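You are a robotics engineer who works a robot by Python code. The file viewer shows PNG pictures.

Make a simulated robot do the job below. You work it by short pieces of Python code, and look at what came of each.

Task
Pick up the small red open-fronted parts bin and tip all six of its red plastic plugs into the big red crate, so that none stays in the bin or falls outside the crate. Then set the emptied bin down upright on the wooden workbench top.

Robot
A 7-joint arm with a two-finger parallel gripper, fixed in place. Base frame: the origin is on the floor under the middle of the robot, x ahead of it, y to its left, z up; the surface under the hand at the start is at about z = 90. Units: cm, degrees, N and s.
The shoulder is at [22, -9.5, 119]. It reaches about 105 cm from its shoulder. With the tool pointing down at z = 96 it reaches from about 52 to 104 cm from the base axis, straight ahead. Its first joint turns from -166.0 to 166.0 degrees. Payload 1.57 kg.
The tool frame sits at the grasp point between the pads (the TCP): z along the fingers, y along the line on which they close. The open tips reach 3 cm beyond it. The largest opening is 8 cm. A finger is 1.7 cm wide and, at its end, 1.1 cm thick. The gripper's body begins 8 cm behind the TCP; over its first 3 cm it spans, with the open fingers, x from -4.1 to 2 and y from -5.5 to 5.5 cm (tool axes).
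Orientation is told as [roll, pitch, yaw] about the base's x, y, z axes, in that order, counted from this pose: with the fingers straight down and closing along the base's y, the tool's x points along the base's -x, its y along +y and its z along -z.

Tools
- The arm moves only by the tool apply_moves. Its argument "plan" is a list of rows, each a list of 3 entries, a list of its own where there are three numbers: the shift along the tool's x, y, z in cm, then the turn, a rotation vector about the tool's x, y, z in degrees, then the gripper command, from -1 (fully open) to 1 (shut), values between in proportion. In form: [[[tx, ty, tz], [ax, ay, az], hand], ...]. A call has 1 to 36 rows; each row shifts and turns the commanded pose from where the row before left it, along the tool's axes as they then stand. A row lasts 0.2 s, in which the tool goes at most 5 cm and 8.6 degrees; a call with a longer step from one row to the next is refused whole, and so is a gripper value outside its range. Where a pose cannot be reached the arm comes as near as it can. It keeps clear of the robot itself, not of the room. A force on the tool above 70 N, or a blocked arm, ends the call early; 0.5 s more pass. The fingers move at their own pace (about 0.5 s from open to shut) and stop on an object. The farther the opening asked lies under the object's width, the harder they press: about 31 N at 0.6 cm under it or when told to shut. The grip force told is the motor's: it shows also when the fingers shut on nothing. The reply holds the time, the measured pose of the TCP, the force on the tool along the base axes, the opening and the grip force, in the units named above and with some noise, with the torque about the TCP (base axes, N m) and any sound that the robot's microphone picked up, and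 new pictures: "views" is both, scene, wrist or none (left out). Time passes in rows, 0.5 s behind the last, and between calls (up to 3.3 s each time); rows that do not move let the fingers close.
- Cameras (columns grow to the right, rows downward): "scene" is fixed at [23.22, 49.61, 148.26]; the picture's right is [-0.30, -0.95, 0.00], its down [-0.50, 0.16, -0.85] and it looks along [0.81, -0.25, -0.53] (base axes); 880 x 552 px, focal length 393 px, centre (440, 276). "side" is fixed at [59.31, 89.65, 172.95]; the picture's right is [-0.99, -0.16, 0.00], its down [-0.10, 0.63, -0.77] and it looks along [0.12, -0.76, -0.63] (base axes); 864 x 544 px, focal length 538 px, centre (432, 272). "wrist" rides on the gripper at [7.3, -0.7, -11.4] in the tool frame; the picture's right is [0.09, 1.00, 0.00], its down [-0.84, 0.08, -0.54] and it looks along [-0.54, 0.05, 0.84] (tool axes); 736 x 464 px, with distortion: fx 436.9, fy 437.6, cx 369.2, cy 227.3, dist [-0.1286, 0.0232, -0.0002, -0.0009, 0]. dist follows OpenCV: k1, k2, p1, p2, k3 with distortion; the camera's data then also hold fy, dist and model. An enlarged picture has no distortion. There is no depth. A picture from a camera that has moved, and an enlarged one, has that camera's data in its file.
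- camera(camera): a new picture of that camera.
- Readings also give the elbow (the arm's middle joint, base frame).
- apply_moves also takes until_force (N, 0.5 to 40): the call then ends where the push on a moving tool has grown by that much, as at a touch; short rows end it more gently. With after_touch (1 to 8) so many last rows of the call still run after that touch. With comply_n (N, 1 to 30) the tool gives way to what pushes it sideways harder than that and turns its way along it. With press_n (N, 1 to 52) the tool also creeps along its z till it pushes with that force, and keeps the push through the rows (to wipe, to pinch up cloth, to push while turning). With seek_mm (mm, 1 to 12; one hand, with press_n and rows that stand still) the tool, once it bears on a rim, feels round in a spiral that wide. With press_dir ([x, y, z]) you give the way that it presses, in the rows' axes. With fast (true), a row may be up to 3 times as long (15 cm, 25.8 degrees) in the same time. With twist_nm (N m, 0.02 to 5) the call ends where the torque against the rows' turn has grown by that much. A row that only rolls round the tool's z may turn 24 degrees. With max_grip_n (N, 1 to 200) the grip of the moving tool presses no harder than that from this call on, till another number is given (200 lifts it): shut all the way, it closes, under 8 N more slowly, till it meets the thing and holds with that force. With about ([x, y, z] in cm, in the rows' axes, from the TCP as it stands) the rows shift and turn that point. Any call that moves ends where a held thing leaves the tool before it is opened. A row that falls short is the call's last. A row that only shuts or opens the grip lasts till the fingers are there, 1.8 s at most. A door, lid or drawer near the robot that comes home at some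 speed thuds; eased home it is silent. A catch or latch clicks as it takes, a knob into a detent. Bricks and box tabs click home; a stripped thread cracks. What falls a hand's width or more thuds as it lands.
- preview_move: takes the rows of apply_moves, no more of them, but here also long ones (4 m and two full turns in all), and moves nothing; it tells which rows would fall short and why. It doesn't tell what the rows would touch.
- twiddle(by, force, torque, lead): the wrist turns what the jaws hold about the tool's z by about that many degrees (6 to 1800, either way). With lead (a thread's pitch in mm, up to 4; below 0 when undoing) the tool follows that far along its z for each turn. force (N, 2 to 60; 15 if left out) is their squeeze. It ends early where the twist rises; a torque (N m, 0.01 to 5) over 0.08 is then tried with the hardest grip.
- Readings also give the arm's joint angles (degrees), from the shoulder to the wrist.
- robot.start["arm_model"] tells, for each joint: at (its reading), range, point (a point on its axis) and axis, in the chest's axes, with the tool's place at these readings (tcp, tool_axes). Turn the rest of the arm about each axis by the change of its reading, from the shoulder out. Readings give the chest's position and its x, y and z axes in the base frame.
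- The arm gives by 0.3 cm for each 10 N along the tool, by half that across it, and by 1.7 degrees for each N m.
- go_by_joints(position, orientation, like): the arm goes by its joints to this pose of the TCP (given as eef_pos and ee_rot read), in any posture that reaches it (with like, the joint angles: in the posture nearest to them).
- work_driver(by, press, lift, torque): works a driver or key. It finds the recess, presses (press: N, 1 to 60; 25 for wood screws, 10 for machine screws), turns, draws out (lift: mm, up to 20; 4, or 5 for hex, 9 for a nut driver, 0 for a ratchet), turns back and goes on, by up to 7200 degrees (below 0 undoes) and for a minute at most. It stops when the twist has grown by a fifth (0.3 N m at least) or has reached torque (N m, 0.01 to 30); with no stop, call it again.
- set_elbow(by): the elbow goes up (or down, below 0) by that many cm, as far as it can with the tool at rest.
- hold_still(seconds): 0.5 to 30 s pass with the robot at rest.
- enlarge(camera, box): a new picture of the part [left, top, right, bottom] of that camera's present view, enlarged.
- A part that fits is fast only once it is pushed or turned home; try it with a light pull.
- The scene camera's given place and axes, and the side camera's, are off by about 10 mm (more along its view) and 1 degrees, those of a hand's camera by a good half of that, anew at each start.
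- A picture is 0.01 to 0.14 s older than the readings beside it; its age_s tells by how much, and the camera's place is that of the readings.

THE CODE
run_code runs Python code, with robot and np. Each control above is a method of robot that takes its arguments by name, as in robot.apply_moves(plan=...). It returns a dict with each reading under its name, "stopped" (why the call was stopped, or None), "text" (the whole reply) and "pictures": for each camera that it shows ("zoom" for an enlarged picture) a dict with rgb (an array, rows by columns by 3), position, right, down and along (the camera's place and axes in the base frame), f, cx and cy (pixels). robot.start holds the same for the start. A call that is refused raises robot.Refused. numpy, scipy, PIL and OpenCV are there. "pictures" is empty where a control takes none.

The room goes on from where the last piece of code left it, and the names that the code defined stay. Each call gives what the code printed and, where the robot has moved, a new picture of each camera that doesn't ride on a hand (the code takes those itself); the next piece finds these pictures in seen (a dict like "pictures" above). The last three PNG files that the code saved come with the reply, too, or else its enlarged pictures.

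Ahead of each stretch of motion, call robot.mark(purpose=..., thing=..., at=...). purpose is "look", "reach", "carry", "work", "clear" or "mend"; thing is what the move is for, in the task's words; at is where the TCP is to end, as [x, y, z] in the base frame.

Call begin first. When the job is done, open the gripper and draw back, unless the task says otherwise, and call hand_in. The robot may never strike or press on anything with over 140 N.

Request:
begin()

```text
The code runs in /workdir/runs/start0.
clock: 0.0
eef_pos: [41.21, 36.8, 136.19]
ee_rot: [-0.1, 0.0, 0.1]
wrist_force: [-0.6, 0.5, -0.8]
torque: [-0.01, -0.01, -0.02]
gripper_width: 7.98
finger_force: 0.0
joint angles: [-67.7, 9.8, 0.0, 89.7, -29.3, 96.5, 38.3]
elbow: [25.98, 0.95, 161.08]
chest position: [22.12, 0.06, 118.9]
chest axes: [[1.0, 0.0004, -0.0007], [-0.0004, 1.0, -0.0002], [0.0007, 0.0002, 1.0]]
at 0 s; pictures: scene, side
```

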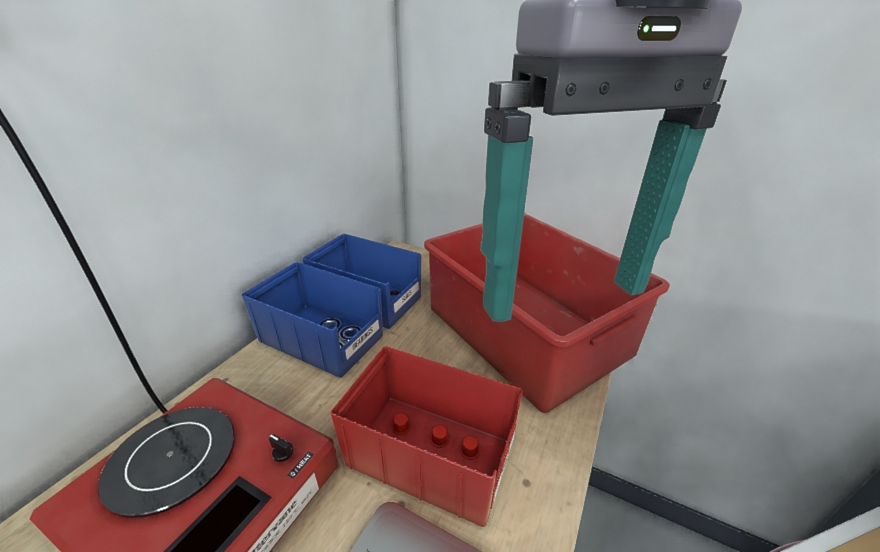

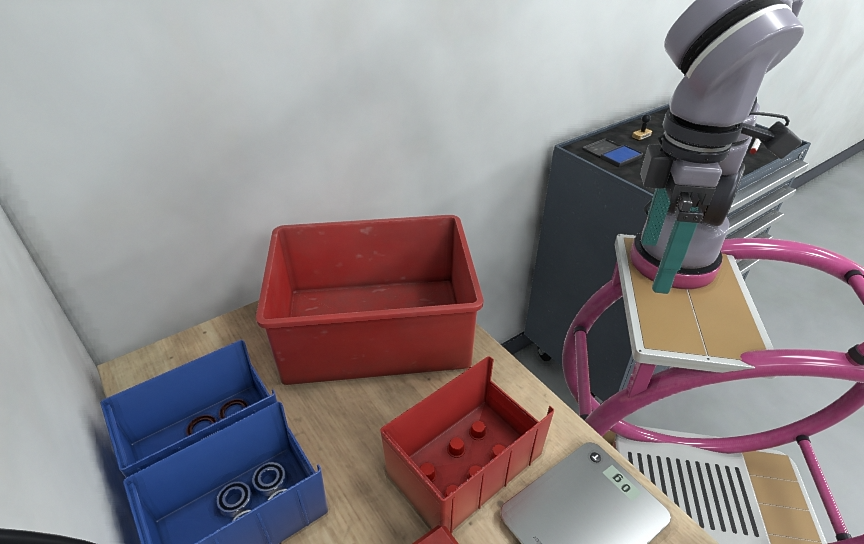

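```python
import numpy as np
from PIL import Image
s=robot.start
print({k:v for k,v in s.items() if k not in('pictures',)})
for k,p in s['pictures'].items(): print(k,{a:b for a,b in p.items() if a!='rgb'})
w=robot.camera(camera='wrist'); W0=w['pictures']['wrist']
print({a:b for a,b in W0.items() if a!='rgb'})
Image.fromarray(W0['rgb']).save('w0.png')
z1=robot.enlarge(camera='scene',box=[310,330,550,540]); Z1=z1['pictures']['zoom']; Image.fromarray(Z1['rgb']).save('z1.png')
z2=robot.enlarge(camera='side',box=[360,340,580,544]); Z2=z2['pictures']['zoom']; Image.fromarray(Z2['rgb']).save('z2.png')
for Z in (Z1,Z2): print(Z['rgb'].shape,{a:b for a,b in Z.items() if a!='rgb'})
```

```text
{'stopped': None, 'text': 'clock: 0.0\neef_pos: [41.21, 36.8, 136.19]\nee_rot: [-0.1, 0.0, 0.1]\nwrist_force: [-0.6, 0.5, -0.8]\ntorque: [-0.01, -0.01, -0.02]\ngripper_width: 7.98\nfinger_force: 0.0\njoint angles: [-67.7, 9.8, 0.0, 89.7, -29.3, 96.5, 38.3]\nelbow: [25.98, 0.95, 161.08]\nchest position: [22.12, 0.06, 118.9]\nchest axes: [[1.0, 0.0004, -0.0007], [-0.0004, 1.0, -0.0002], [0.0007, 0.0002, 1.0]]', 'clock': 0.0, 'eef_pos': [41.21, 36.8, 136.19], 'ee_rot': [-0.1, 0.0, 0.1], 'wrist_force': [-0.6, 0.5, -0.8], 'torque': [-0.01, -0.01, -0.02], 'gripper_width': 7.98, 'finger_force': 0.0, 'joint angles': [-67.7, 9.8, 0.0, 89.7, -29.3, 96.5, 38.3], 'elbow': [25.98, 0.95, 161.08], 'chest position': [22.12, 0.06, 118.9], 'chest axes': [[1.0, 0.0004, -0.0007], [-0.0004, 1.0, -0.0002], [0.0007, 0.0002, 1.0]], 'arm_model': {'at': [-67.67, 9.77, -0.03, 89.73, -29.27, 96.52, 38.35], 'range': [[-164.0, 164.0], [-84.0, 118.0], [-147.0, 147.0], [2.0, 147.0], [-164.0, 164.0], [-164.0, 164.0], [-172.0, 172.0]], 'point': [[-0.08, -9.52, -14.94], [-0.09, -9.53, 0.06], [0.74, -7.48, 12.91], [4.2, 0.98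, 42.21], [9.08, 12.85, 44.18], [18.92, 36.76, 39.87], [18.93, 36.76, 32.87]], 'axis': [[0.0007, 0.0002, -1.0], [-0.925, 0.3799, -0.0006], [0.0637, 0.1567, 0.9856], [-0.9248, 0.3804, -0.0007], [0.3753, 0.9122, -0.1645], [-0.5371, 0.6791, -0.5004], [0.0007, 0.0003, -1.0]], 'slides': [False, False, False, False, False, False, False], 'tcp': [18.94, 36.76, 17.37], 'tool_axes': [[-1.0, -0.0004, -0.0007], [-0.0004, 1.0, 0.0003], [0.0007, 0.0003, -1.0]]}}
scene {'position': array([ 23.22,  49.61, 148.26]), 'right': array([-0.2973, -0.9548,  0.    ]), 'down': array([-0.5013,  0.1561, -0.851 ]), 'along': array([ 0.8126, -0.253 , -0.5251]), 'f': 393.3, 'cx': 440.0, 'cy': 276.0, 'age_s': 0.078}
wrist {'position': array([ 33.73,  36.18, 147.64]), 'right': array([-0.0919,  0.9958, -0.0011]), 'down': array([0.8371, 0.0778, 0.5415]), 'along': array([ 0.5393,  0.0488, -0.8407]), 'f': 436.9, 'cx': 369.2, 'cy': 227.3, 'fy': 437.6, 'dist': array([-0.1286,  0.0232, -0.0002, -0.0009,  0.    ]), 'model': 'radial', 'age_s': 0.098}
side {'position': array([ 59.31,  89.65, 172.95]), 'right': array([-0.9873, -0.1588,  0.    ]), 'down': array([-0.1008,  0.6266, -0.7728]), 'along': array([ 0.1227, -0.763 , -0.6347]), 'f': 537.5, 'cx': 432.0, 'cy': 272.0, 'age_s': 0.099}
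{'position': array([ 33.73,  36.18, 147.64]), 'right': array([-0.0919,  0.9958, -0.0011]), 'down': array([0.8371, 0.0778, 0.5415]), 'along': array([ 0.5393,  0.0488, -0.8407]), 'f': 436.9, 'cx': 369.2, 'cy': 227.3, 'fy': 437.6, 'dist': array([-0.1286,  0.0232, -0.0002, -0.0009,  0.    ]), 'model': 'radial', 'age_s': 0.098}
(552, 880, 3) {'position': array([ 23.22,  49.61, 148.26]), 'right': array([-0.2973, -0.9548,  0.    ]), 'down': array([-0.5013,  0.1561, -0.851 ]), 'along': array([ 0.8126, -0.253 , -0.5251]), 'f': 1033.9, 'cx': 466.3, 'cy': -141.9, 'age_s': 0.078}
(544, 864, 3) {'position': array([ 59.31,  89.65, 172.95]), 'right': array([-0.9873, -0.1588,  0.    ]), 'down': array([-0.1008,  0.6266, -0.7728]), 'along': array([ 0.1227, -0.763 , -0.6347]), 'f': 1433.3, 'cx': 330.7, 'cy': -181.3, 'age_s': 0.099}
at 0 s; pictures: w0.png, z1.png, z2.png
```

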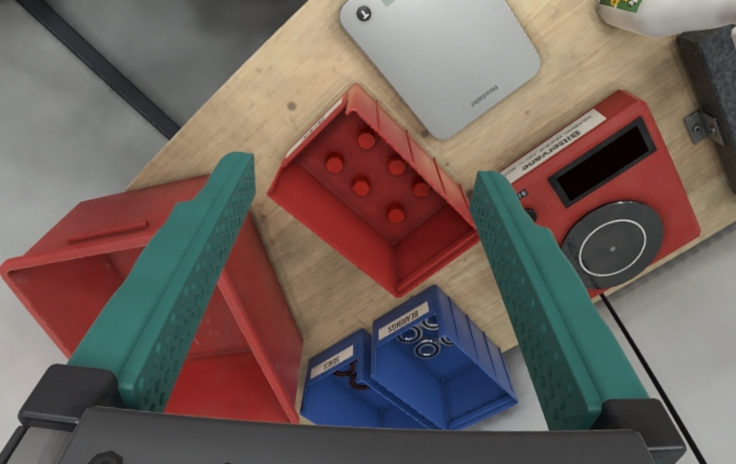

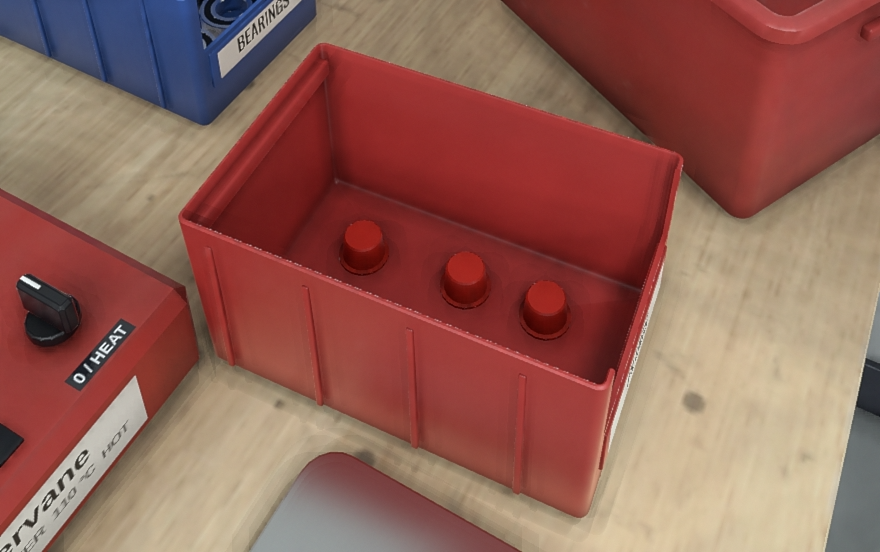

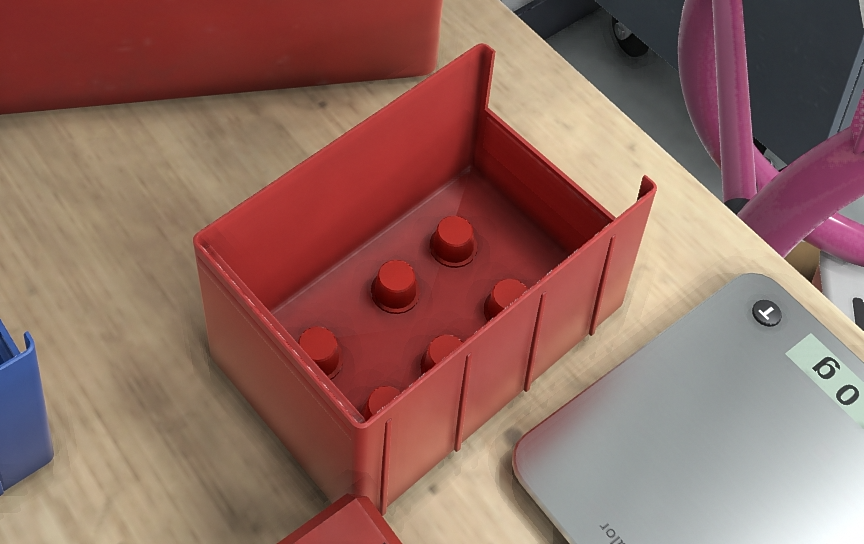

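```python
z3=robot.enlarge(camera='wrist',box=[250,70,500,310]); Z3=z3['pictures']['zoom']; Image.fromarray(Z3['rgb']).save('z3.png')
z4=robot.enlarge(camera='scene',box=[400,190,700,430]); Z4=z4['pictures']['zoom']; Image.fromarray(Z4['rgb']).save('z4.png')
z5=robot.enlarge(camera='side',box=[230,195,520,400]); Z5=z5['pictures']['zoom']; Image.fromarray(Z5['rgb']).save('z5.png')
for Z in (Z3,Z4,Z5): print(Z['rgb'].shape,{a:b for a,b in Z.items() if a!='rgb'})
```

```text
(461, 736, 3) {'position': array([ 33.73,  36.18, 147.64]), 'right': array([-0.0919,  0.9958, -0.0011]), 'down': array([0.8371, 0.0778, 0.5415]), 'along': array([ 0.5393,  0.0488, -0.8407]), 'f': 819.0, 'cx': 356.1, 'cy': 303.2, 'age_s': 0.098}
(552, 880, 3) {'position': array([ 23.22,  49.61, 148.26]), 'right': array([-0.2973, -0.9548,  0.    ]), 'down': array([-0.5013,  0.1561, -0.851 ]), 'along': array([ 0.8126, -0.253 , -0.5251]), 'f': 904.7, 'cx': 187.0, 'cy': 197.8, 'age_s': 0.078}
(544, 864, 3) {'position': array([ 59.31,  89.65, 172.95]), 'right': array([-0.9873, -0.1588,  0.    ]), 'down': array([-0.1008,  0.6266, -0.7728]), 'along': array([ 0.1227, -0.763 , -0.6347]), 'f': 1426.3, 'cx': 583.3, 'cy': 204.3, 'age_s': 0.099}
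at 0 s; pictures: z3.png, z4.png, z5.png
```

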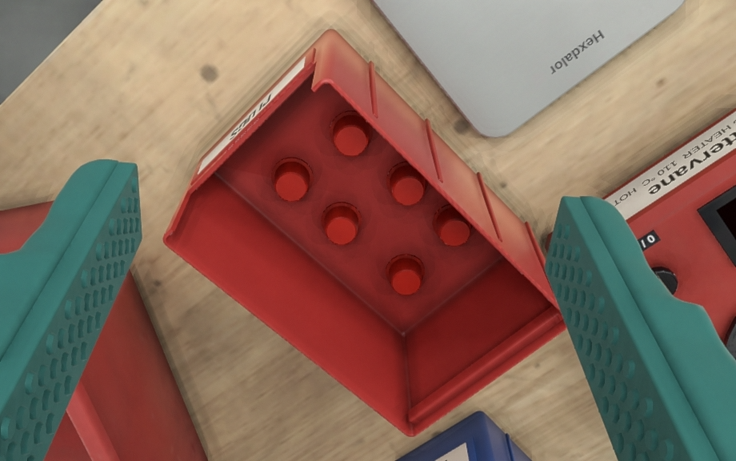

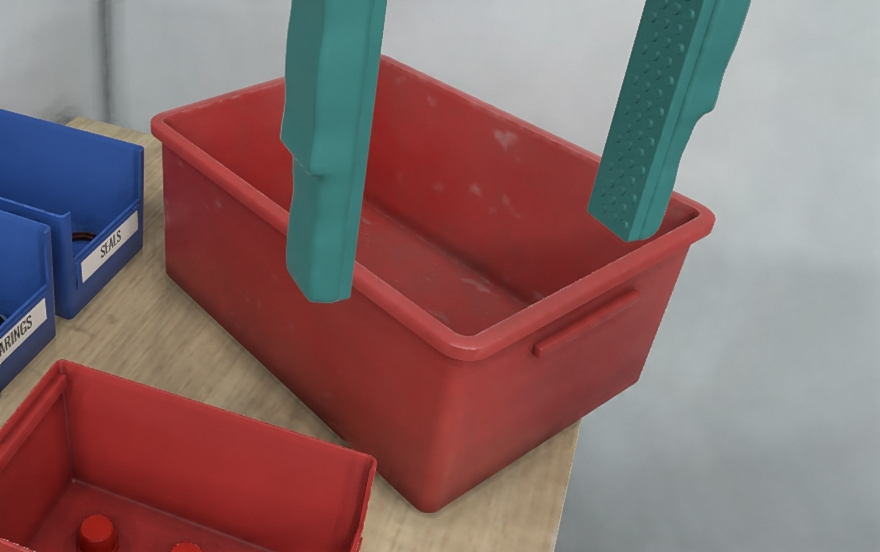

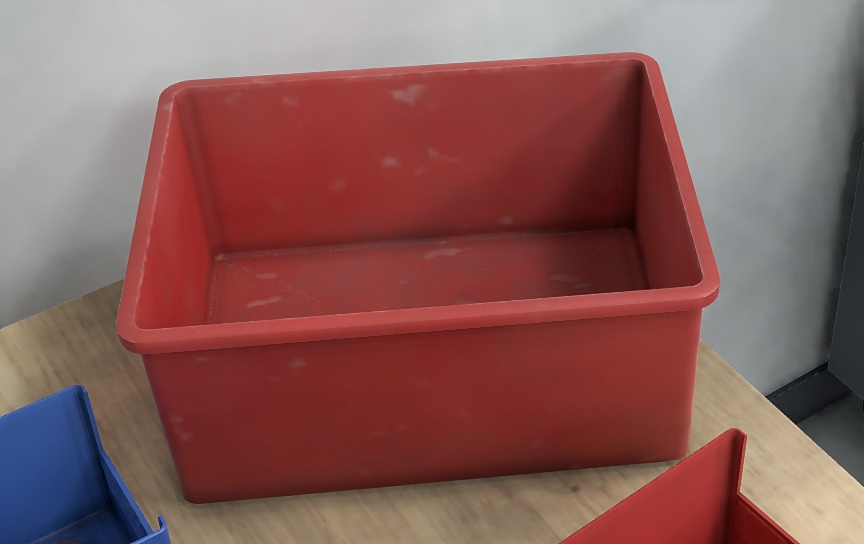

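```python
def ray(P,u,v):
    d=P['along']+P['right']*(u-P['cx'])/P['f']+P['down']*(v-P['cy'])/P['f']
    return np.array(P['position'],float),d/np.linalg.norm(d)
def tri(*obs):
    A=np.zeros((3,3));b=np.zeros(3);R=[]
    for P,u,v in obs:
        o,d=ray(P,u,v);M=np.eye(3)-np.outer(d,d);A+=M;b+=M@o;R.append((o,M))
    x=np.linalg.solve(A,b)
    return x.round(2),[round(float(np.linalg.norm(M@(x-o))),2) for o,M in R]
def onz(P,u,v,z):
    o,d=ray(P,u,v);return (o+d*(z-o[2])/d[2]).round(2)
pts={
'A':[(Z1,322,46),(Z2,198,239),(Z3,411,433)],
'B':[(Z1,183,215),(Z2,361,425)],
'C':[(Z1,680,156),(Z2,484,46),(Z3,167,240)],
'D':[(Z1,604,385),(Z2,653,185),(Z3,326,79)],
'Dbot':[(Z1,583,516),(Z3,331,30)],
'Ainbot':[(Z1,336,181),(Z3,404,334)],
'Cinbot':[(Z2,471,168),(Z3,217,175)],
'p1':[(Z1,363,235),(Z2,319,340),(Z3,406,280)],
'p2':[(Z1,465,265),(Z2,396,273),(Z3,341,229)],
'p3':[(Z1,545,295),(Z2,455,228),(Z3,292,186)],
'knot':[(Z1,694,402),(Z3,209,73)],
'crate_nl_far':[(Z4,157,121),(Z5,124,337)],
'crate_nl_near':[(Z4,466,346),(Z5,713,292)],
'crate_r_near':[(Z4,710,214),(Z5,648,56)],
'crate_r_far':[(Z4,385,57),(Z5,168,88)],
'crate_bot_near':[(Z4,430,511),(Z5,686,459)],
'crate_bot_far':[(Z4,167,274),(Z5,188,502)],
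}
for k,o in pts.items(): print(k,*tri(*o))
```

```text
A [ 74.15  43.64 102.54] [0.3, 0.26, 0.54]
B [ 63.59  53.03 102.52] [0.1, 0.1]
C [ 59.26  26.12 102.43] [0.57, 0.19, 0.46]
D [ 48.35  35.37 102.  ] [0.31, 0.33, 0.42]
Dbot [48.19 35.63 90.79] [0.21, 0.21]
Ainbot [71.76 43.64 92.7 ] [0.16, 0.16]
Cinbot [59.37 28.13 91.91] [0.12, 0.12]
p1 [67.25 42.91 92.3 ] [0.13, 0.41, 0.53]
p2 [63.21 37.37 92.19] [0.19, 0.34, 0.51]
p3 [59.81 33.4  92.23] [0.23, 0.31, 0.45]
knot [51.7  27.44 91.36] [0.23, 0.23]
crate_nl_far [ 99.06  29.27 108.23] [0.39, 0.39]
crate_nl_near [ 61.98  18.16 107.53] [0.44, 0.44]
crate_r_near [ 69.74  -9.17 108.02] [0.54, 0.54]
crate_r_far [107.82   0.22 107.36] [0.8, 0.8]
crate_bot_near [63.12 17.32 89.26] [0.46, 0.46]
crate_bot_far [98.27 28.56 90.49] [0.13, 0.13]
at 0 s; pictures: none, as the robot has not moved
```

```python
def zoom(cam,box,name):
    Z=robot.enlarge(camera=cam,box=box)['pictures']['zoom']; Image.fromarray(Z['rgb']).save(name); return Z
Z6=zoom('side',[450,350,580,470],'z6.png')
Z7=zoom('side',[560,60,864,310],'z7.png')
Z8=zoom('scene',[440,370,560,540],'z8.png')
S0=s['pictures']['scene']; D0=s['pictures']['side']
print('bench front edge',onz(S0,609,374,90),onz(S0,575,551,90),onz(D0,478,326,90),onz(D0,712,543,90))
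print('bench back',onz(S0,0,521,90),onz(S0,252,342,90),onz(D0,97,364,90),onz(D0,135,540,90),onz(D0,255,303,90))
print('floor/wall',onz(S0,592,485,0),onz(S0,720,552,0),onz(D0,503,352,0),onz(D0,864,155,0))
```

```text
bench front edge [67.47  0.26 90.  ] [41.95 25.08 90.  ] [62.58  6.55 90.  ] [23.48 46.75 90.  ]
bench back [69.21 99.99 90.  ] [99.16 69.64 90.  ] [137.26  29.43  90.  ] [109.57  60.14  90.  ] [113.29   7.27  90.  ]
floor/wall [ 88.65 -32.16   0.  ] [ 56.13 -59.14   0.  ] [ 54.07 -69.69   0.  ] [-181.26 -291.12    0.  ]
at 0 s; pictures: z6.png, z7.png, z8.png
```

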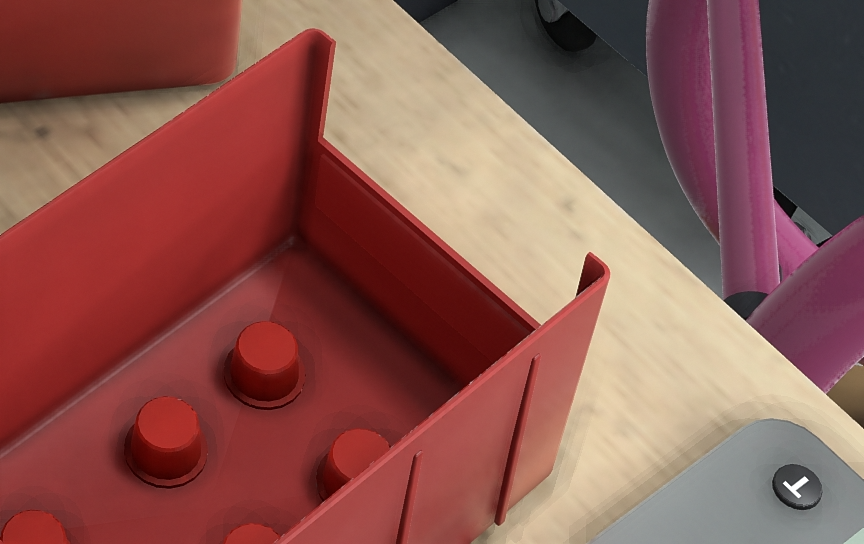

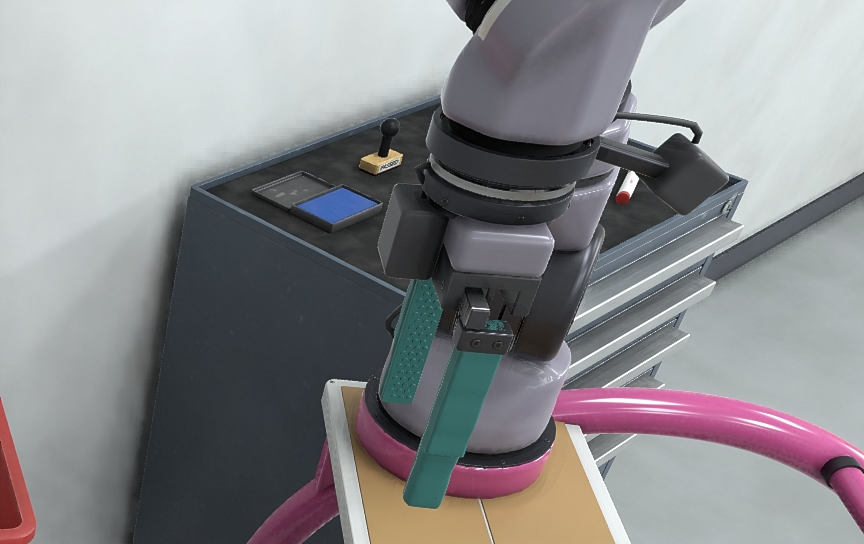

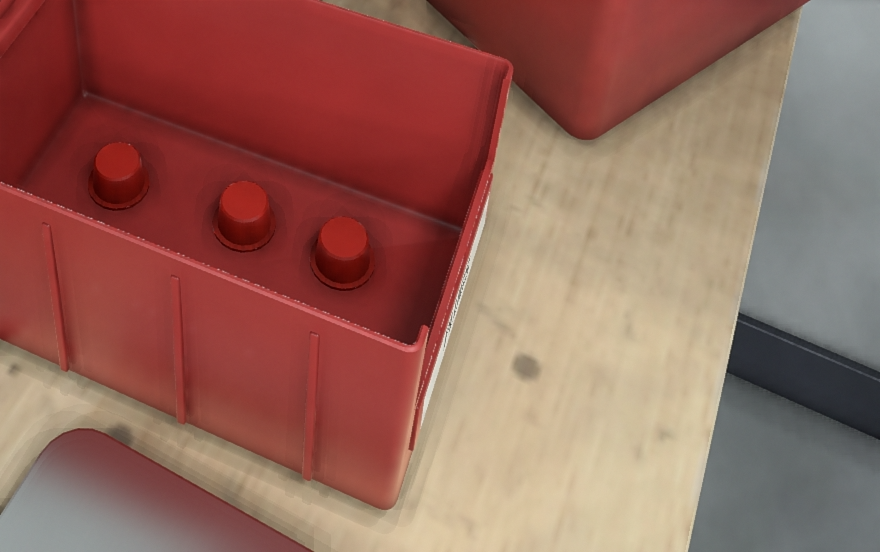

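```python
from scipy.spatial.transform import Rotation as Rot
from scipy.optimize import least_squares
def camname(P):
    p=np.array(P['position'])
    if np.linalg.norm(p-S0['position'])<.1: return 'scene'
    if np.linalg.norm(p-D0['position'])<.1: return 'side'
    return 'wrist'
def proj(P,X,corr=None):
    R=np.array([P['right'],P['down'],P['along']],float); o=np.array(P['position'],float)
    c=R@(np.asarray(X,float)-o)
    if corr is not None:
        c=Rot.from_rotvec(np.radians(corr[3:])).apply(c-corr[:3])
    return np.array([P['cx']+P['f']*c[0]/c[2],P['cy']+P['f']*c[1]/c[2]])
obs=dict(pts)
obs['knot2']=[(Z1,366,459),(Z3,462,127)]
obs['T']=[(Z2,767,313)]
del obs['T']
obs['stain1']=[(Z4,505,138),(Z5,408,94)]
obs['stain2']=[(Z4,476,189),(Z5,390,163)]
obs['stain3']=[(Z4,432,101),(Z5,290,101)]
obs['lipC']=[(Z8,490,174),(Z6,322,140),(Z3,190,188)]
for k in ['Ainbot','Cinbot','crate_bot_near','crate_bot_far','Dbot']: obs.pop(k)
keys=list(obs); X0=np.array([tri(*obs[k])[0] for k in keys])
cams=['scene','side','wrist']
def res(p):
    C={c:p[6*i:6*i+6] for i,c in enumerate(cams)}; X=p[18:].reshape(-1,3); r=[]
    for k,x in zip(keys,X):
        sg=5 if k.startswith('crate') else 2
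        for P,u,v in obs[k]: r+=list((proj(P,x,C[camname(P)])-[u,v])/sg)
    for c in cams:
        k=.55 if c=='wrist' else 1
        r+=list(C[c]/(k*np.array([.6,.6,1.0,.6,.6,.6])))
    d=dict(zip(keys,X))
    r+=[(d['A'][2]-d[k][2])/.1 for k in 'BCD']+[(d['p1'][2]-d[k][2])/.1 for k in('p2','p3')]+[(d['knot'][2]-d['knot2'][2])/.1,(d['knot'][2]-90)/.5]
    r+=[(d['crate_nl_far'][2]-d[k][2])/.3 for k in('crate_nl_near','crate_r_near','crate_r_far')]
    return np.array(r)
sol=least_squares(res,np.r_[np.zeros(18),X0.ravel()],loss='soft_l1')
print(sol.cost,sol.x[:18].reshape(3,6).round(2))
PX=dict(zip(keys,sol.x[18:].reshape(-1,3)))
for k in keys: print(k,PX[k].round(2))
CORR={c:sol.x[6*i:6*i+6] for i,c in enumerate(cams)}
for a,b in('AC','BD','AB','CD'):
    d=PX[a]-PX[b]; print(a,b,np.linalg.norm(d).round(2),np.degrees(np.arctan2(d[1],d[0])).round(1))
```

```text
11.053538906914838 [[-0.23  0.31  1.59  0.31  0.23  0.17]
 [ 0.21 -0.06 -0.36  0.12 -0.06  0.17]
 [-0.06  0.05 -0.19  0.25  0.01 -0.18]]
A [ 73.97  43.79 102.6 ]
B [ 63.23  53.14 102.59]
C [ 59.15  26.5  102.64]
D [ 48.25  35.74 102.58]
p1 [67.06 43.12 92.62]
p2 [63.03 37.66 92.61]
p3 [59.66 33.74 92.63]
knot [52.56 27.34 90.  ]
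crate_nl_far [ 98.58  29.82 107.98]
crate_nl_near [ 61.56  19.31 108.02]
crate_r_near [ 69.52  -7.69 108.09]
crate_r_far [106.57   2.18 107.86]
knot2 [54.91 45.83 90.01]
stain1 [ 88.05  -1.54 106.54]
stain2 [89.94 -0.85 99.82]
stain3 [ 97.15   1.   106.57]
lipC [58.32 27.03 96.8 ]
A C 22.77 49.4
B D 22.96 49.3
A B 14.24 -41.0
C D 14.29 -40.3
at 0 s; pictures: none, as the robot has not moved
```

```python
am=s['arm_model']; chest=np.array(s['chest position']); CA=np.array(s['chest axes']).T
q0=np.array(am['at']); JP=np.array(am['point']); JA=np.array(am['axis']); JA/=np.linalg.norm(JA,axis=1)[:,None]; RNG=np.array(am['range'])
def fk(q,allp=False):
    R=np.eye(3);t=np.zeros(3);P=[]
    for i in range(7):
        P.append(chest+CA@(R@JP[i]+t))
        Ri=Rot.from_rotvec(JA[i]*np.radians(q[i]-q0[i])).as_matrix()
        t=t+R@(JP[i]-Ri@JP[i]);R=R@Ri
    p=chest+CA@(R@np.array(am['tcp'])+t); M=CA@R@np.array(am['tool_axes']).T
    return (p,M,P) if allp else (p,M)
R0=np.diag([-1.,1,-1])
def rot_of(e): return Rot.from_euler('xyz',e,degrees=True).as_matrix()@R0
def eul_of(R): return Rot.from_matrix(R@R0.T).as_euler('xyz',degrees=True)
def ik(p,R,qi,w=0.02):
    def r(q):
        pp,M=fk(q); return np.r_[pp-p,np.degrees(Rot.from_matrix(M@R.T).as_rotvec())*.5,w*(q-qi)]
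    so=least_squares(r,np.clip(qi,RNG[:,0]+.01,RNG[:,1]-.01),bounds=(RNG[:,0],RNG[:,1])); return so.x,np.linalg.norm(so.fun[:6])
def Rz(a): return Rot.from_euler('z',a,degrees=True).as_matrix()
def Ry(a): return Rot.from_euler('y',a,degrees=True).as_matrix()
def Rx(a): return Rot.from_euler('x',a,degrees=True).as_matrix()
def rows_to(poses,p,R):
    rows=[]
    for pp,RR,g in poses:
        rows.append([(R.T@(pp-p)).round(4).tolist(),np.degrees(Rot.from_matrix(R.T@RR).as_rotvec()).round(4).tolist(),float(g)]); p,R=pp,RR
    return rows
print(fk(q0))
yaw=49.3; b=Rz(yaw)[:,0]; l=Rz(yaw)[:,1]
pS=np.array(s['eef_pos']);RS=rot_of(s['ee_rot'])
for wall,(a,c) in {'AC':('A','C'),'BD':('B','D')}.items():
  for th in (25,30,35,40,45):
    g=(PX[a]+PX[c])/2+b*1.0; g[2]=100.6
    R=Rz(yaw)@Ry(th)@R0
    q,e=ik(g,R,q0)
    pv=robot.preview_move(plan=rows_to([(g,R,-1)],pS,RS))
    print(wall,th,g.round(1),R[:,2].round(2),q.round(0),round(e,2),pv['text'][:300])
print(pv.keys())
```

```text
(array([ 41.057455,  36.83105 , 136.24939 ]), array([[-1.00000033e+00, -7.99790000e-04, -1.20000000e-07],
       [-8.00140000e-04,  9.99999900e-01,  1.00280000e-04],
       [ 8.00000000e-08,  1.00280000e-04, -1.00000055e+00]]))
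AC 25 [ 67.2  35.9 100.6] [-0.28 -0.32 -0.91] [-42.  58.   8.  66. -37.  98. -29.] 0.15 every row is in reach
AC 30 [ 67.2  35.9 100.6] [-0.33 -0.38 -0.87] [-43.  61.   6.  60. -41. 108. -34.] 0.2 every row is in reach
AC 35 [ 67.2  35.9 100.6] [-0.37 -0.43 -0.82] [-44.  64.   5.  55. -46. 118. -40.] 0.28 every row is in reach
AC 40 [ 67.2  35.9 100.6] [-0.42 -0.49 -0.77] [-45.  68.   3.  49. -51. 129. -48.] 0.41 every row is in reach
AC 45 [ 67.2  35.9 100.6] [-0.46 -0.54 -0.71] [-45.  71.   1.  43. -58. 141. -57.] 0.65 every row is in reach
BD 25 [ 56.4  45.2 100.6] [-0.28 -0.32 -0.91] [-52.  59.  10.  64. -35.  99. -19.] 0.14 every row is in reach
BD 30 [ 56.4  45.2 100.6] [-0.33 -0.38 -0.87] [-52.  62.   9.  59. -38. 108. -24.] 0.19 every row is in reach
BD 35 [ 56.4  45.2 100.6] [-0.37 -0.43 -0.82] [-53.  65.   9.  53. -42. 119. -30.] 0.27 every row is in reach
BD 40 [ 56.4  45.2 100.6] [-0.42 -0.49 -0.77] [-53.  69.   8.  47. -48. 130. -37.] 0.41 every row is in reach
BD 45 [ 56.4  45.2 100.6] [-0.46 -0.54 -0.71] [-54.  72.   6.  41. -55. 143. -47.] 0.67 every row is in reach
dict_keys(['stopped', 'text', 'every row is in reach', 'pictures'])
at 0 s; pictures: scene, side
```

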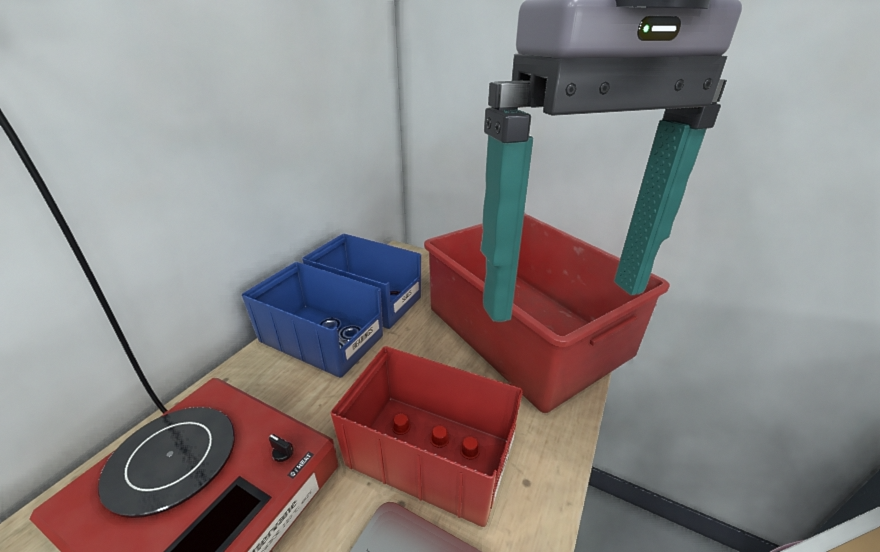

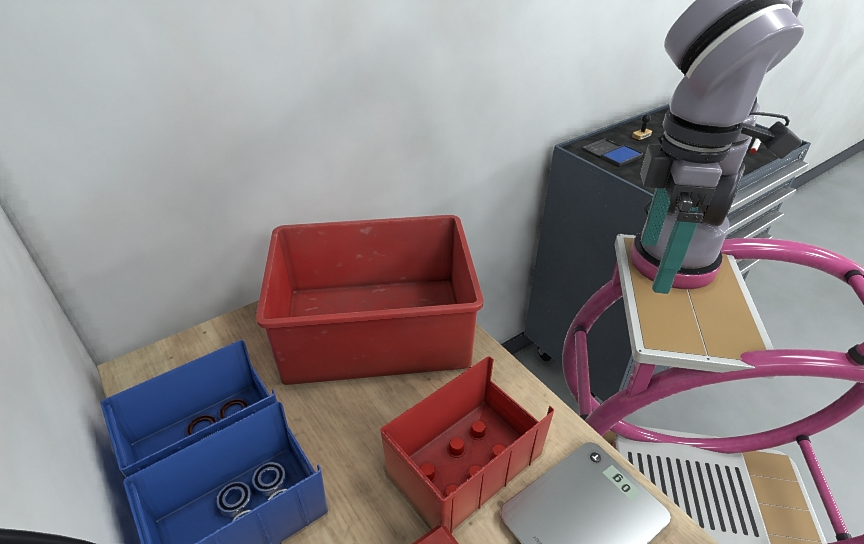

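```python
from scipy.interpolate import PchipInterpolator
cr=np.array([PX[k] for k in('crate_nl_far','crate_nl_near','crate_r_near','crate_r_far')])
CC=cr.mean(0); d=(cr[0]-cr[1])+(cr[3]-cr[2]); cyaw=np.degrees(np.arctan2(d[1],d[0])); print(CC,cyaw,np.linalg.norm(d)/2,np.linalg.norm(cr[0]-cr[3]+cr[1]-cr[2])/2)
CL,CW,CZ=20.0,15.0,108.2
def crate_dist(X):
    # distance of points to the crate's walls (taken 2.5 cm thick) and floor
    Y=(X-CC)@Rz(cyaw); ax,ay=np.abs(Y[:,0]),np.abs(Y[:,1])
    out=np.hypot(np.maximum(ax-CL,0),np.maximum(ay-CW,0))
    inn=np.maximum(np.minimum(CL-2.5-ax,CW-2.5-ay),0)
    h=np.maximum(out,inn); return np.minimum(np.hypot(h,np.maximum(X[:,2]-CZ,0)),np.where(inn>0,X[:,2]-91,99))
def boxpts(lo,hi,st=1.0):
    g=np.stack(np.meshgrid(*[np.linspace(a,c,max(2,int((c-a)/st)+1)) for a,c in zip(lo,hi)],indexing='ij'),-1).reshape(-1,3)
    m=(np.isclose(g,lo)|np.isclose(g,hi)).any(1); return g[m]
BINP=boxpts([-11.6,-7.4,0],[11.6,7.4,12.7])
HAND=np.vstack([boxpts([-1,-2,-8],[1,2,3]),boxpts([-4.5,-5.5,-12],[2.5,5.5,-8]),boxpts([-4.5,-4.5,-17],[4.5,4.5,-12]),boxpts([4.5,-3.5,-16],[11,2.5,-9.5])])
def sim(poses,qi,Tb=None,verbose=True):
    q=qi.copy(); out=[]
    for p,R,g in poses:
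        qn=q
        for _ in range(3): qn,e=ik(p,R,qn,0.01)
        _,_,P=fk(qn,True); w=P[5]; fa=np.array([w+(P[4]-w)*t for t in np.linspace(0,1,8)])
        dh=crate_dist(HAND@R.T+p).min(); dw=crate_dist(fa).min()
        db=crate_dist(((BINP-Tb[0])@Tb[1])@R.T+p).min() if Tb else 0
        out.append((qn,np.abs(qn-q).max(),e,db,dh,dw)); q=qn
        if verbose: print(p.round(1),qn.round(0),'dq %.0f e %.2f bin %.1f hand %.1f wrist %.1f'%out[-1][1:])
    return out
def spline(keys,dmax=3.0,amax=6.0,ease=True):
    # keys: rows x,y,z,yaw,pitch ; gives evenly paced poses with soft start and stop
    K=np.array(keys,float); seg=np.maximum(np.linalg.norm(np.diff(K[:,:3],axis=0),axis=1)/dmax,np.linalg.norm(np.diff(K[:,3:],axis=0),axis=1)/amax)
    t=np.r_[0,np.cumsum(seg)]; f=PchipInterpolator(t,K,axis=0)
    tt=np.linspace(0,t[-1],1500); V=f(tt); ds=np.maximum(np.linalg.norm(np.diff(V[:,:3],axis=0),axis=1)/dmax,np.linalg.norm(np.diff(V[:,3:],axis=0),axis=1)/amax); S=np.r_[0,np.cumsum(ds)]
    a,c=(ease if isinstance(ease,tuple) else ([.35,.7],[.7,.35]))
    n=max(0,int(np.ceil(S[-1]-sum(a)-sum(c)))); w=np.array(list(a)+[1]*n+list(c)); ss=np.cumsum(w)/w.sum()*S[-1]
    return f(np.interp(ss,S,tt))
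def pose(v,g): return (np.array(v[:3]),Rz(v[3])@Ry(v[4])@R0,g)
th=33
BC=(PX['A']+PX['B']+PX['C']+PX['D'])/4; BC[2]=90
for side in(-1,1):
  tb=np.array([1.0,side*7.1,10.4]); Tb=(tb,Ry(th)@R0)
  g=BC+Rz(yaw)@tb
  for fy in(16,35,49,62):
    def atlip(L,y,t): return list(np.array(L)+Rz(y)@Ry(-t)@(tb-[-11.5,0,6.8]))+[y,th-t]
    ca=Rz(cyaw)[:,0]
    Lp=CC+ca*2
    keys=[list(g)+[yaw,th],list(g+[0,0,8]-b*1.5)+[yaw,th],list(g+[0,0,21]-b*5)+[yaw,th-4],
      atlip([68,14,118],(yaw+fy)/2,20),atlip([Lp[0]-6,Lp[1]-1,115],fy,55),atlip([Lp[0],Lp[1],110],fy,95),atlip([Lp[0],Lp[1],109],fy,112),atlip([Lp[0]+1,Lp[1],113],fy,132)]
    V=spline(keys); ps=[pose(v,1) for v in V]
    qg,_=ik(*pose(keys[0],1)[:2],q0,0.005)
    o=sim(ps,qg,Tb,False); Q=np.array([x[0] for x in o]); M=np.array([x[1:] for x in o])
    print(side,fy,len(V),'end',Q[-1].round(0),'J6',Q[:,5].min().round(0),Q[:,5].max().round(0),'dq',M[:,0].max().round(0),'e',M[:,1].max().round(2),'clear',M[:,2:].min(0).round(1))
```

```text
[ 84.05809322  10.90618258 107.98964686] 15.375357299008147 38.41086799178724 28.46146523045266
-1 16 38 end [  21.   36.   33.  141.   22. -107.   17.] J6 -107.0 128.0 dq 15.0 e 0.0 clear [ 3.   0.  13.1]
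-1 35 37 end [ 65.  95.  89. 130.  -9. -36. -69.] J6 -37.0 128.0 dq 21.0 e 0.0 clear [ 2.9  0.  10.6]
-1 49 36 end [  64.  103.   96.  118.   28.   -5. -126.] J6 -8.0 128.0 dq 13.0 e 0.0 clear [ 2.9  0.  12.6]
-1 62 36 end [  58.   77.   74.  104.   53.   38. -155.] J6 33.0 128.0 dq 9.0 e 0.0 clear [ 3.   2.  16.5]
1 16 38 end [-71.  43. -47. 140.  50. -98.  55.] J6 -98.0 128.0 dq 18.0 e 0.0 clear [ 3.   0.  13.2]
1 35 37 end [ 42.  58.  65. 142.  -1. -85. -18.] J6 -85.0 128.0 dq 21.0 e 0.0 clear [ 2.9  0.  13.5]
1 49 36 end [ -62.  106.  -94.  137.  133.  164. -142.] J6 23.0 164.0 dq 67.0 e 1.76 clear [2.9 0.  9.4]
1 62 36 end [  65.  101.   93.  128.   68.   -0. -165.] J6 -11.0 128.0 dq 52.0 e 0.74 clear [ 3.   0.  10.6]
at 0 s; pictures: none, as the robot has not moved
```

```python
def cray(P,u,v):
    c=CORR[camname(P)]; R=np.array([P['right'],P['down'],P['along']],float)
    d=Rot.from_rotvec(np.radians(c[3:])).inv().apply([(u-P['cx'])/P['f'],(v-P['cy'])/P['f'],1]); return np.array(P['position'])+R.T@c[:3],R.T@d
def onplane(P,u,v,p0,n):
    o,d=cray(P,u,v); return o+d*((p0-o)@n)/(d@n)
for P,L in((Z1,[(208,249),(306,287),(409,330),(523,376)]),(Z2,[(387,423),(469,356),(543,295),(612,238)])):
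    print([((onplane(P,u,v,BC+l*7.4,l)-BC)@Rz(yaw)).round(1).tolist() for u,v in L])
for nm,P,L in(('hotplate',Z1,[(197,365),(192,300),(185,287)]),('scale',Z1,[(330,453),(515,551)])):
    for z in(90,92,96): print(nm,z,[((onplane(P,u,v,np.array([0,0,z]),np.array([0,0,1.]))-BC)@Rz(yaw)).round(1).tolist() for u,v in L])
th=35
tb=np.array([0.2,-7.05,9.9]); Tb=(tb,Ry(th)@R0); g=BC+Rz(yaw)@tb
HAND=np.vstack([boxpts([-1,-2,-8],[1,2,3]),boxpts([-4.5,-5.5,-12],[2.5,5.5,-8]),boxpts([-4.5,-4.5,-17],[4.5,4.5,-12]),boxpts([4.5,-3.5,-16],[10,2.5,-10])])
def atlip(L,y,t): return list(np.array(L)+Rz(y)@Ry(-t)@(tb-[-11.5,0,6.8]))+[y,th-t]
def cp(a,c,z): return np.r_[(CC+Rz(cyaw)@[a,c,0])[:2],z]
def mk(fy):
    return [list(g)+[yaw,th],list(g+[0,0,8]-b*1.5)+[yaw,th],list(g+[0,0,21]-b*6)+[yaw-3,th-3],
      atlip(cp(-17,7,117.5),30,16),atlip(cp(-9,1,116),fy+2,50),atlip(cp(0,0,110),fy,90),atlip(cp(4,0,110),fy,110),atlip(cp(7,0,115.5),fy,130)]
for fy in(4,8,12,16):
    keys=mk(fy);V=spline(keys); ps=[pose(v,1) for v in V]
    qg,_=ik(*pose(keys[0],1)[:2],q0,0.005)
    o=sim(ps,qg,Tb,False); Q=np.array([x[0] for x in o]); M=np.array([x[1:] for x in o])
    print(fy,len(V),'end',Q[-1].round(0),'J6',Q[:,5].min().round(0),Q[:,5].max().round(0),'dq',M[:,0].max().round(0),'e',M[:,1].max().round(2),'clear',M[:,2:].min(0).round(1))
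    print(robot.preview_move(plan=rows_to([pose(keys[0],-1)]+ps[1::2],pS,RS))['text'])
o=sim([pose(v,1) for v in spline(mk(10))],qg,Tb)
```

```text
[[9.9, 7.4, 11.0], [3.9, 7.4, 11.2], [-1.9, 7.4, 11.2], [-7.8, 7.4, 11.2]]
[[9.9, 7.4, 11.1], [3.9, 7.4, 11.0], [-2.0, 7.4, 11.0], [-7.8, 7.4, 10.9]]
hotplate 90 [[12.1, 7.9, 0.0], [14.9, 4.5, 0.0], [15.9, 3.9, 0.0]]
hotplate 92 [[11.1, 8.8, 2.0], [13.8, 5.5, 2.0], [14.8, 5.0, 2.0]]
hotplate 96 [[9.1, 10.6, 6.0], [11.6, 7.6, 6.0], [12.5, 7.1, 6.0]]
scale 90 [[2.4, 9.2, 0.0], [-8.6, 9.6, 0.0]]
scale 92 [[1.8, 10.0, 2.0], [-8.8, 10.5, 2.0]]
scale 96 [[0.4, 11.8, 6.0], [-9.4, 12.2, 6.0]]
4 38 end [-60.  37. -48. 135.  40. -83.  45.] J6 -83.0 129.0 dq 16.0 e 0.0 clear [ 2.7  2.9 13.7]
every row is in reach
8 38 end [-35.  29. -22. 135.  35. -90.  34.] J6 -90.0 129.0 dq 12.0 e 0.0 clear [ 2.7  2.9 13.7]
every row is in reach
12 38 end [ -7.  27.   6. 134.  28. -91.  24.] J6 -91.0 129.0 dq 12.0 e 0.0 clear [ 2.7  2.9 13.5]
every row is in reach
16 37 end [ 19.  32.  34. 133.  18. -88.  11.] J6 -88.0 129.0 dq 12.0 e 0.0 clear [ 2.7  2.9 13.4]
every row is in reach
[ 66.5  35.2 100.9] [-43.  63.   5.  57. -45. 117. -40.] dq 1 e 0.00 bin 6.2 hand 10.0 wrist 22.4
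[ 66.3  35.  103. ] [-43.  61.   5.  58. -46. 118. -41.] dq 2 e 0.00 bin 6.1 hand 9.8 wrist 23.6
[ 65.9  34.6 105.8] [-43.  58.   5.  60. -47. 121. -42.] dq 3 e 0.00 bin 5.8 hand 9.5 wrist 25.3
[ 65.5  34.1 108.7] [-43.  55.   5.  61. -48. 123. -43.] dq 3 e 0.00 bin 5.5 hand 9.2 wrist 27.1
[ 64.9  33.6 111.6] [-43.  52.   5.  62. -49. 125. -45.] dq 3 e 0.00 bin 5.5 hand 9.0 wrist 29.0
[ 64.2  33.1 114.4] [-43.  49.   5.  64. -49. 127. -45.] dq 3 e 0.00 bin 5.7 hand 9.6 wrist 31.0
[ 63.5  32.5 117.2] [-43.  46.   5.  65. -50. 128. -46.] dq 3 e 0.00 bin 5.9 hand 10.8 wrist 33.0
[ 62.9  31.6 119.9] [-43.  43.   5.  67. -49. 129. -46.] dq 3 e 0.00 bin 6.1 hand 12.1 wrist 35.0
[ 63.3  29.4 121.5] [-41.  39.   4.  71. -47. 126. -44.] dq 3 e 0.00 bin 5.3 hand 12.0 wrist 35.5
[ 65.   27.1 122. ] [-39.  38.   4.  72. -46. 125. -45.] dq 2 e 0.00 bin 3.6 hand 11.3 wrist 35.0
[ 67.   24.9 122.3] [-36.  38.   3.  72. -46. 123. -45.] dq 2 e 0.00 bin 3.2 hand 11.0 wrist 34.7
[ 69.   22.8 122.5] [-34.  37.   2.  71. -45. 122. -46.] dq 2 e 0.00 bin 3.0 hand 11.2 wrist 34.6
[ 71.1  20.7 122.7] [-32.  37.   1.  71. -45. 121. -47.] dq 2 e 0.00 bin 2.9 hand 11.3 wrist 34.7
[ 73.1  18.6 122.9] [-30.  38.   1.  70. -44. 120. -47.] dq 2 e 0.00 bin 2.9 hand 11.5 wrist 35.1
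[ 75.1  16.5 123.1] [-27.  38.  -0.  69. -43. 119. -48.] dq 2 e 0.00 bin 2.8 hand 12.1 wrist 35.6
[ 77.   14.2 123.3] [-25.  38.  -1.  68. -42. 117. -48.] dq 2 e 0.00 bin 2.7 hand 13.2 wrist 36.4
[ 78.6  11.8 123.8] [-22.  37.  -2.  69. -39. 113. -45.] dq 4 e 0.00 bin 2.7 hand 15.0 wrist 38.0
[ 79.4   9.6 124.5] [-20.  34.  -2.  72. -34. 107. -41.] dq 7 e 0.00 bin 2.8 hand 16.8 wrist 39.9
[ 80.1   7.9 125.1] [-19.  31.  -3.  75. -30. 100. -37.] dq 7 e 0.00 bin 2.9 hand 16.4 wrist 40.7
[ 80.5   6.5 125.7] [-18.  28.  -3.  79. -26.  92. -32.] dq 7 e 0.00 bin 3.4 hand 16.2 wrist 41.0
[ 80.9   5.3 126.2] [-17.  25.  -4.  82. -22.  84. -28.] dq 8 e 0.00 bin 4.1 hand 16.1 wrist 41.3
[ 81.3   4.3 126.7] [-16.  23.  -5.  86. -19.  76. -24.] dq 8 e 0.00 bin 4.8 hand 16.1 wrist 41.4
[ 81.5   3.8 126.9] [-16.  20.  -5.  90. -16.  67. -20.] dq 9 e 0.00 bin 5.4 hand 16.2 wrist 41.2
[ 81.7   3.6 126.9] [-16.  17.  -5.  95. -13.  58. -16.] dq 10 e 0.00 bin 5.6 hand 16.0 wrist 40.5
[ 81.8   3.6 126.4] [-17.  15.  -5. 100. -11.  47. -12.] dq 10 e 0.00 bin 5.6 hand 15.6 wrist 39.0
[ 81.9   3.5 125.6] [-17.  14.  -5. 105.  -8.  36.  -9.] dq 11 e 0.00 bin 5.6 hand 14.8 wrist 37.0
[ 82.    3.5 124.6] [-17.  13.  -6. 110.  -6.  25.  -5.] dq 12 e 0.00 bin 5.5 hand 14.0 wrist 34.7
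[ 82.1   3.5 123.6] [-19.  13.  -7. 115.  -4.  13.  -0.] dq 12 e 0.00 bin 5.1 hand 13.1 wrist 32.2
[ 82.2   3.4 122.7] [-21.  13.  -9. 119.  -1.   1.   3.] dq 12 e 0.00 bin 4.9 hand 12.3 wrist 29.6
[ 82.2   3.4 121.9] [-23.  14. -11. 123.   4. -11.   5.] dq 12 e 0.00 bin 4.8 hand 11.6 wrist 27.1
[ 82.3   3.5 121.2] [-23.  15. -11. 126.   7. -23.   8.] dq 12 e 0.00 bin 4.8 hand 9.5 wrist 24.6
[ 82.3   3.6 120.5] [-23.  17. -11. 129.  11. -36.  11.] dq 12 e 0.00 bin 4.6 hand 7.4 wrist 22.1
[ 82.3   3.7 120. ] [-23.  19. -10. 132.  15. -48.  15.] dq 12 e 0.00 bin 4.6 hand 5.7 wrist 19.7
[ 82.3   3.9 120. ] [-22.  22. -10. 133.  19. -60.  18.] dq 12 e 0.00 bin 4.6 hand 4.5 wrist 17.6
[ 82.3   3.9 120.4] [-22.  24.  -9. 134.  23. -71.  22.] dq 11 e 0.00 bin 4.7 hand 3.8 wrist 16.0
[ 82.3   4.  121.2] [-22.  26.  -8. 135.  27. -81.  25.] dq 10 e 0.00 bin 5.0 hand 3.3 wrist 14.7
[ 82.3   4.1 122. ] [-21.  27.  -8. 135.  30. -88.  28.] dq 7 e 0.00 bin 5.5 hand 3.0 wrist 13.9
[ 82.3   4.1 122.5] [-21.  27.  -8. 135.  32. -91.  29.] dq 3 e 0.00 bin 5.8 hand 2.9 wrist 13.6
at 0 s; pictures: scene, side
```

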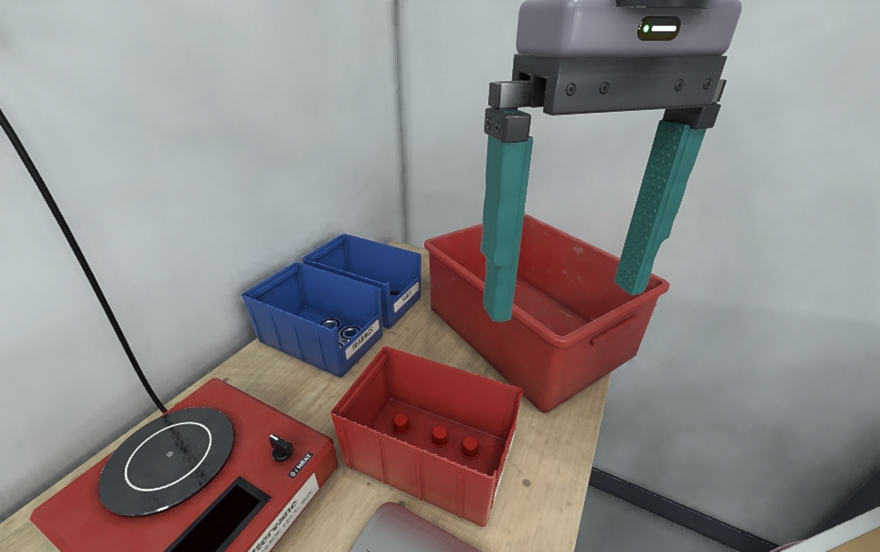

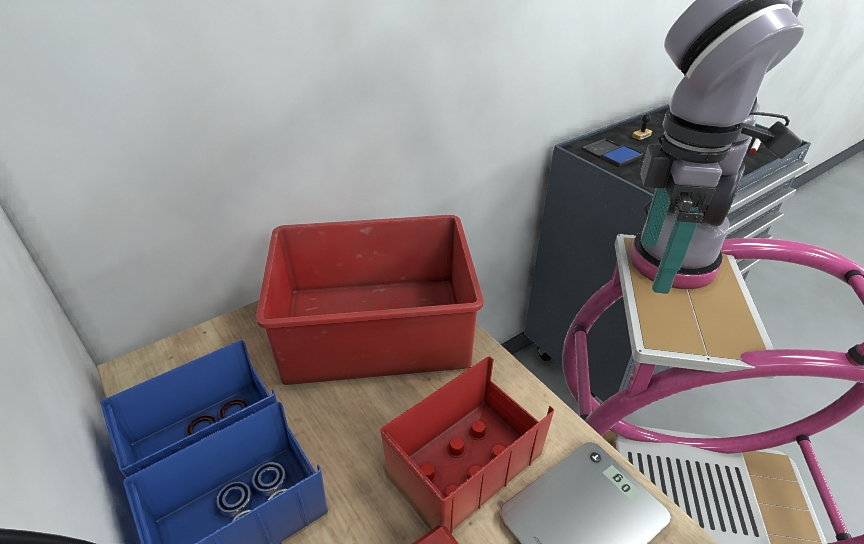

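```python
tb=np.array([1.2,-7.05,9.9]); Tb=(tb,Ry(th)@R0); g=BC+Rz(yaw)@tb
pre=g+[0,0,8]-b*1.0
keys=[list(pS)+[0.1,0],list(g+[0,0,18]-b*5+[-2,1,0])+[yaw-8,th-9],list(pre)+[yaw,th]]
V=spline(keys,dmax=3.6,amax=6.5); ps=[pose(v,-1) for v in V]
rows=rows_to(ps,pS,RS); print(len(rows),robot.preview_move(plan=rows)['text'])
robot.mark(purpose='reach',thing='small red parts bin',at=g.round(1).tolist())
r=robot.apply_moves(plan=rows,views='wrist'); print(r['text']); print(pre,eul_of(ps[-1][1]))
cmd=ps[-1]
W1=robot.camera(camera='wrist')['pictures']['wrist']; Image.fromarray(W1['rgb']).save('w1.png')
Z9=zoom('wrist',[0,0,736,464],'z9.png'); print({a:c for a,c in Z9.items() if a!='rgb'})
```

```text
14 every row is in reach
clock: 3.3
eef_pos: [66.46, 35.53, 107.93]
ee_rot: [-0.1, 34.8, 49.2]
wrist_force: [-0.2, -0.2, 0.2]
torque: [0.03, -0.01, 0.0]
gripper_width: 7.98
finger_force: 0.1
joint angles: [-45.4, 58.2, 1.5, 55.7, -47.3, 125.8, -46.6]
elbow: [49.39, 18.34, 138.44]
joints allow a turn about the tool's z of: [280.0, -130.0]
chest position: [22.14, 0.1, 118.89]
chest axes: [[1.0, -0.0001, -0.001], [0.0001, 1.0, -0.0006], [0.001, 0.0006, 1.0]]
[ 66.62225604  35.34576391 107.9       ] [ 0.  35.  49.3]
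{'position': array([ 67.23,  35.54, 121.44]), 'right': array([-0.8043,  0.592 ,  0.0516]), 'down': array([ 0.5911,  0.8059, -0.0328]), 'along': array([-0.061 ,  0.0041, -0.9981]), 'f': 378.0, 'cx': 367.8, 'cy': 225.1, 'age_s': 0.077}
at 3 s; pictures: scene, side, w1.png, z9.png
```

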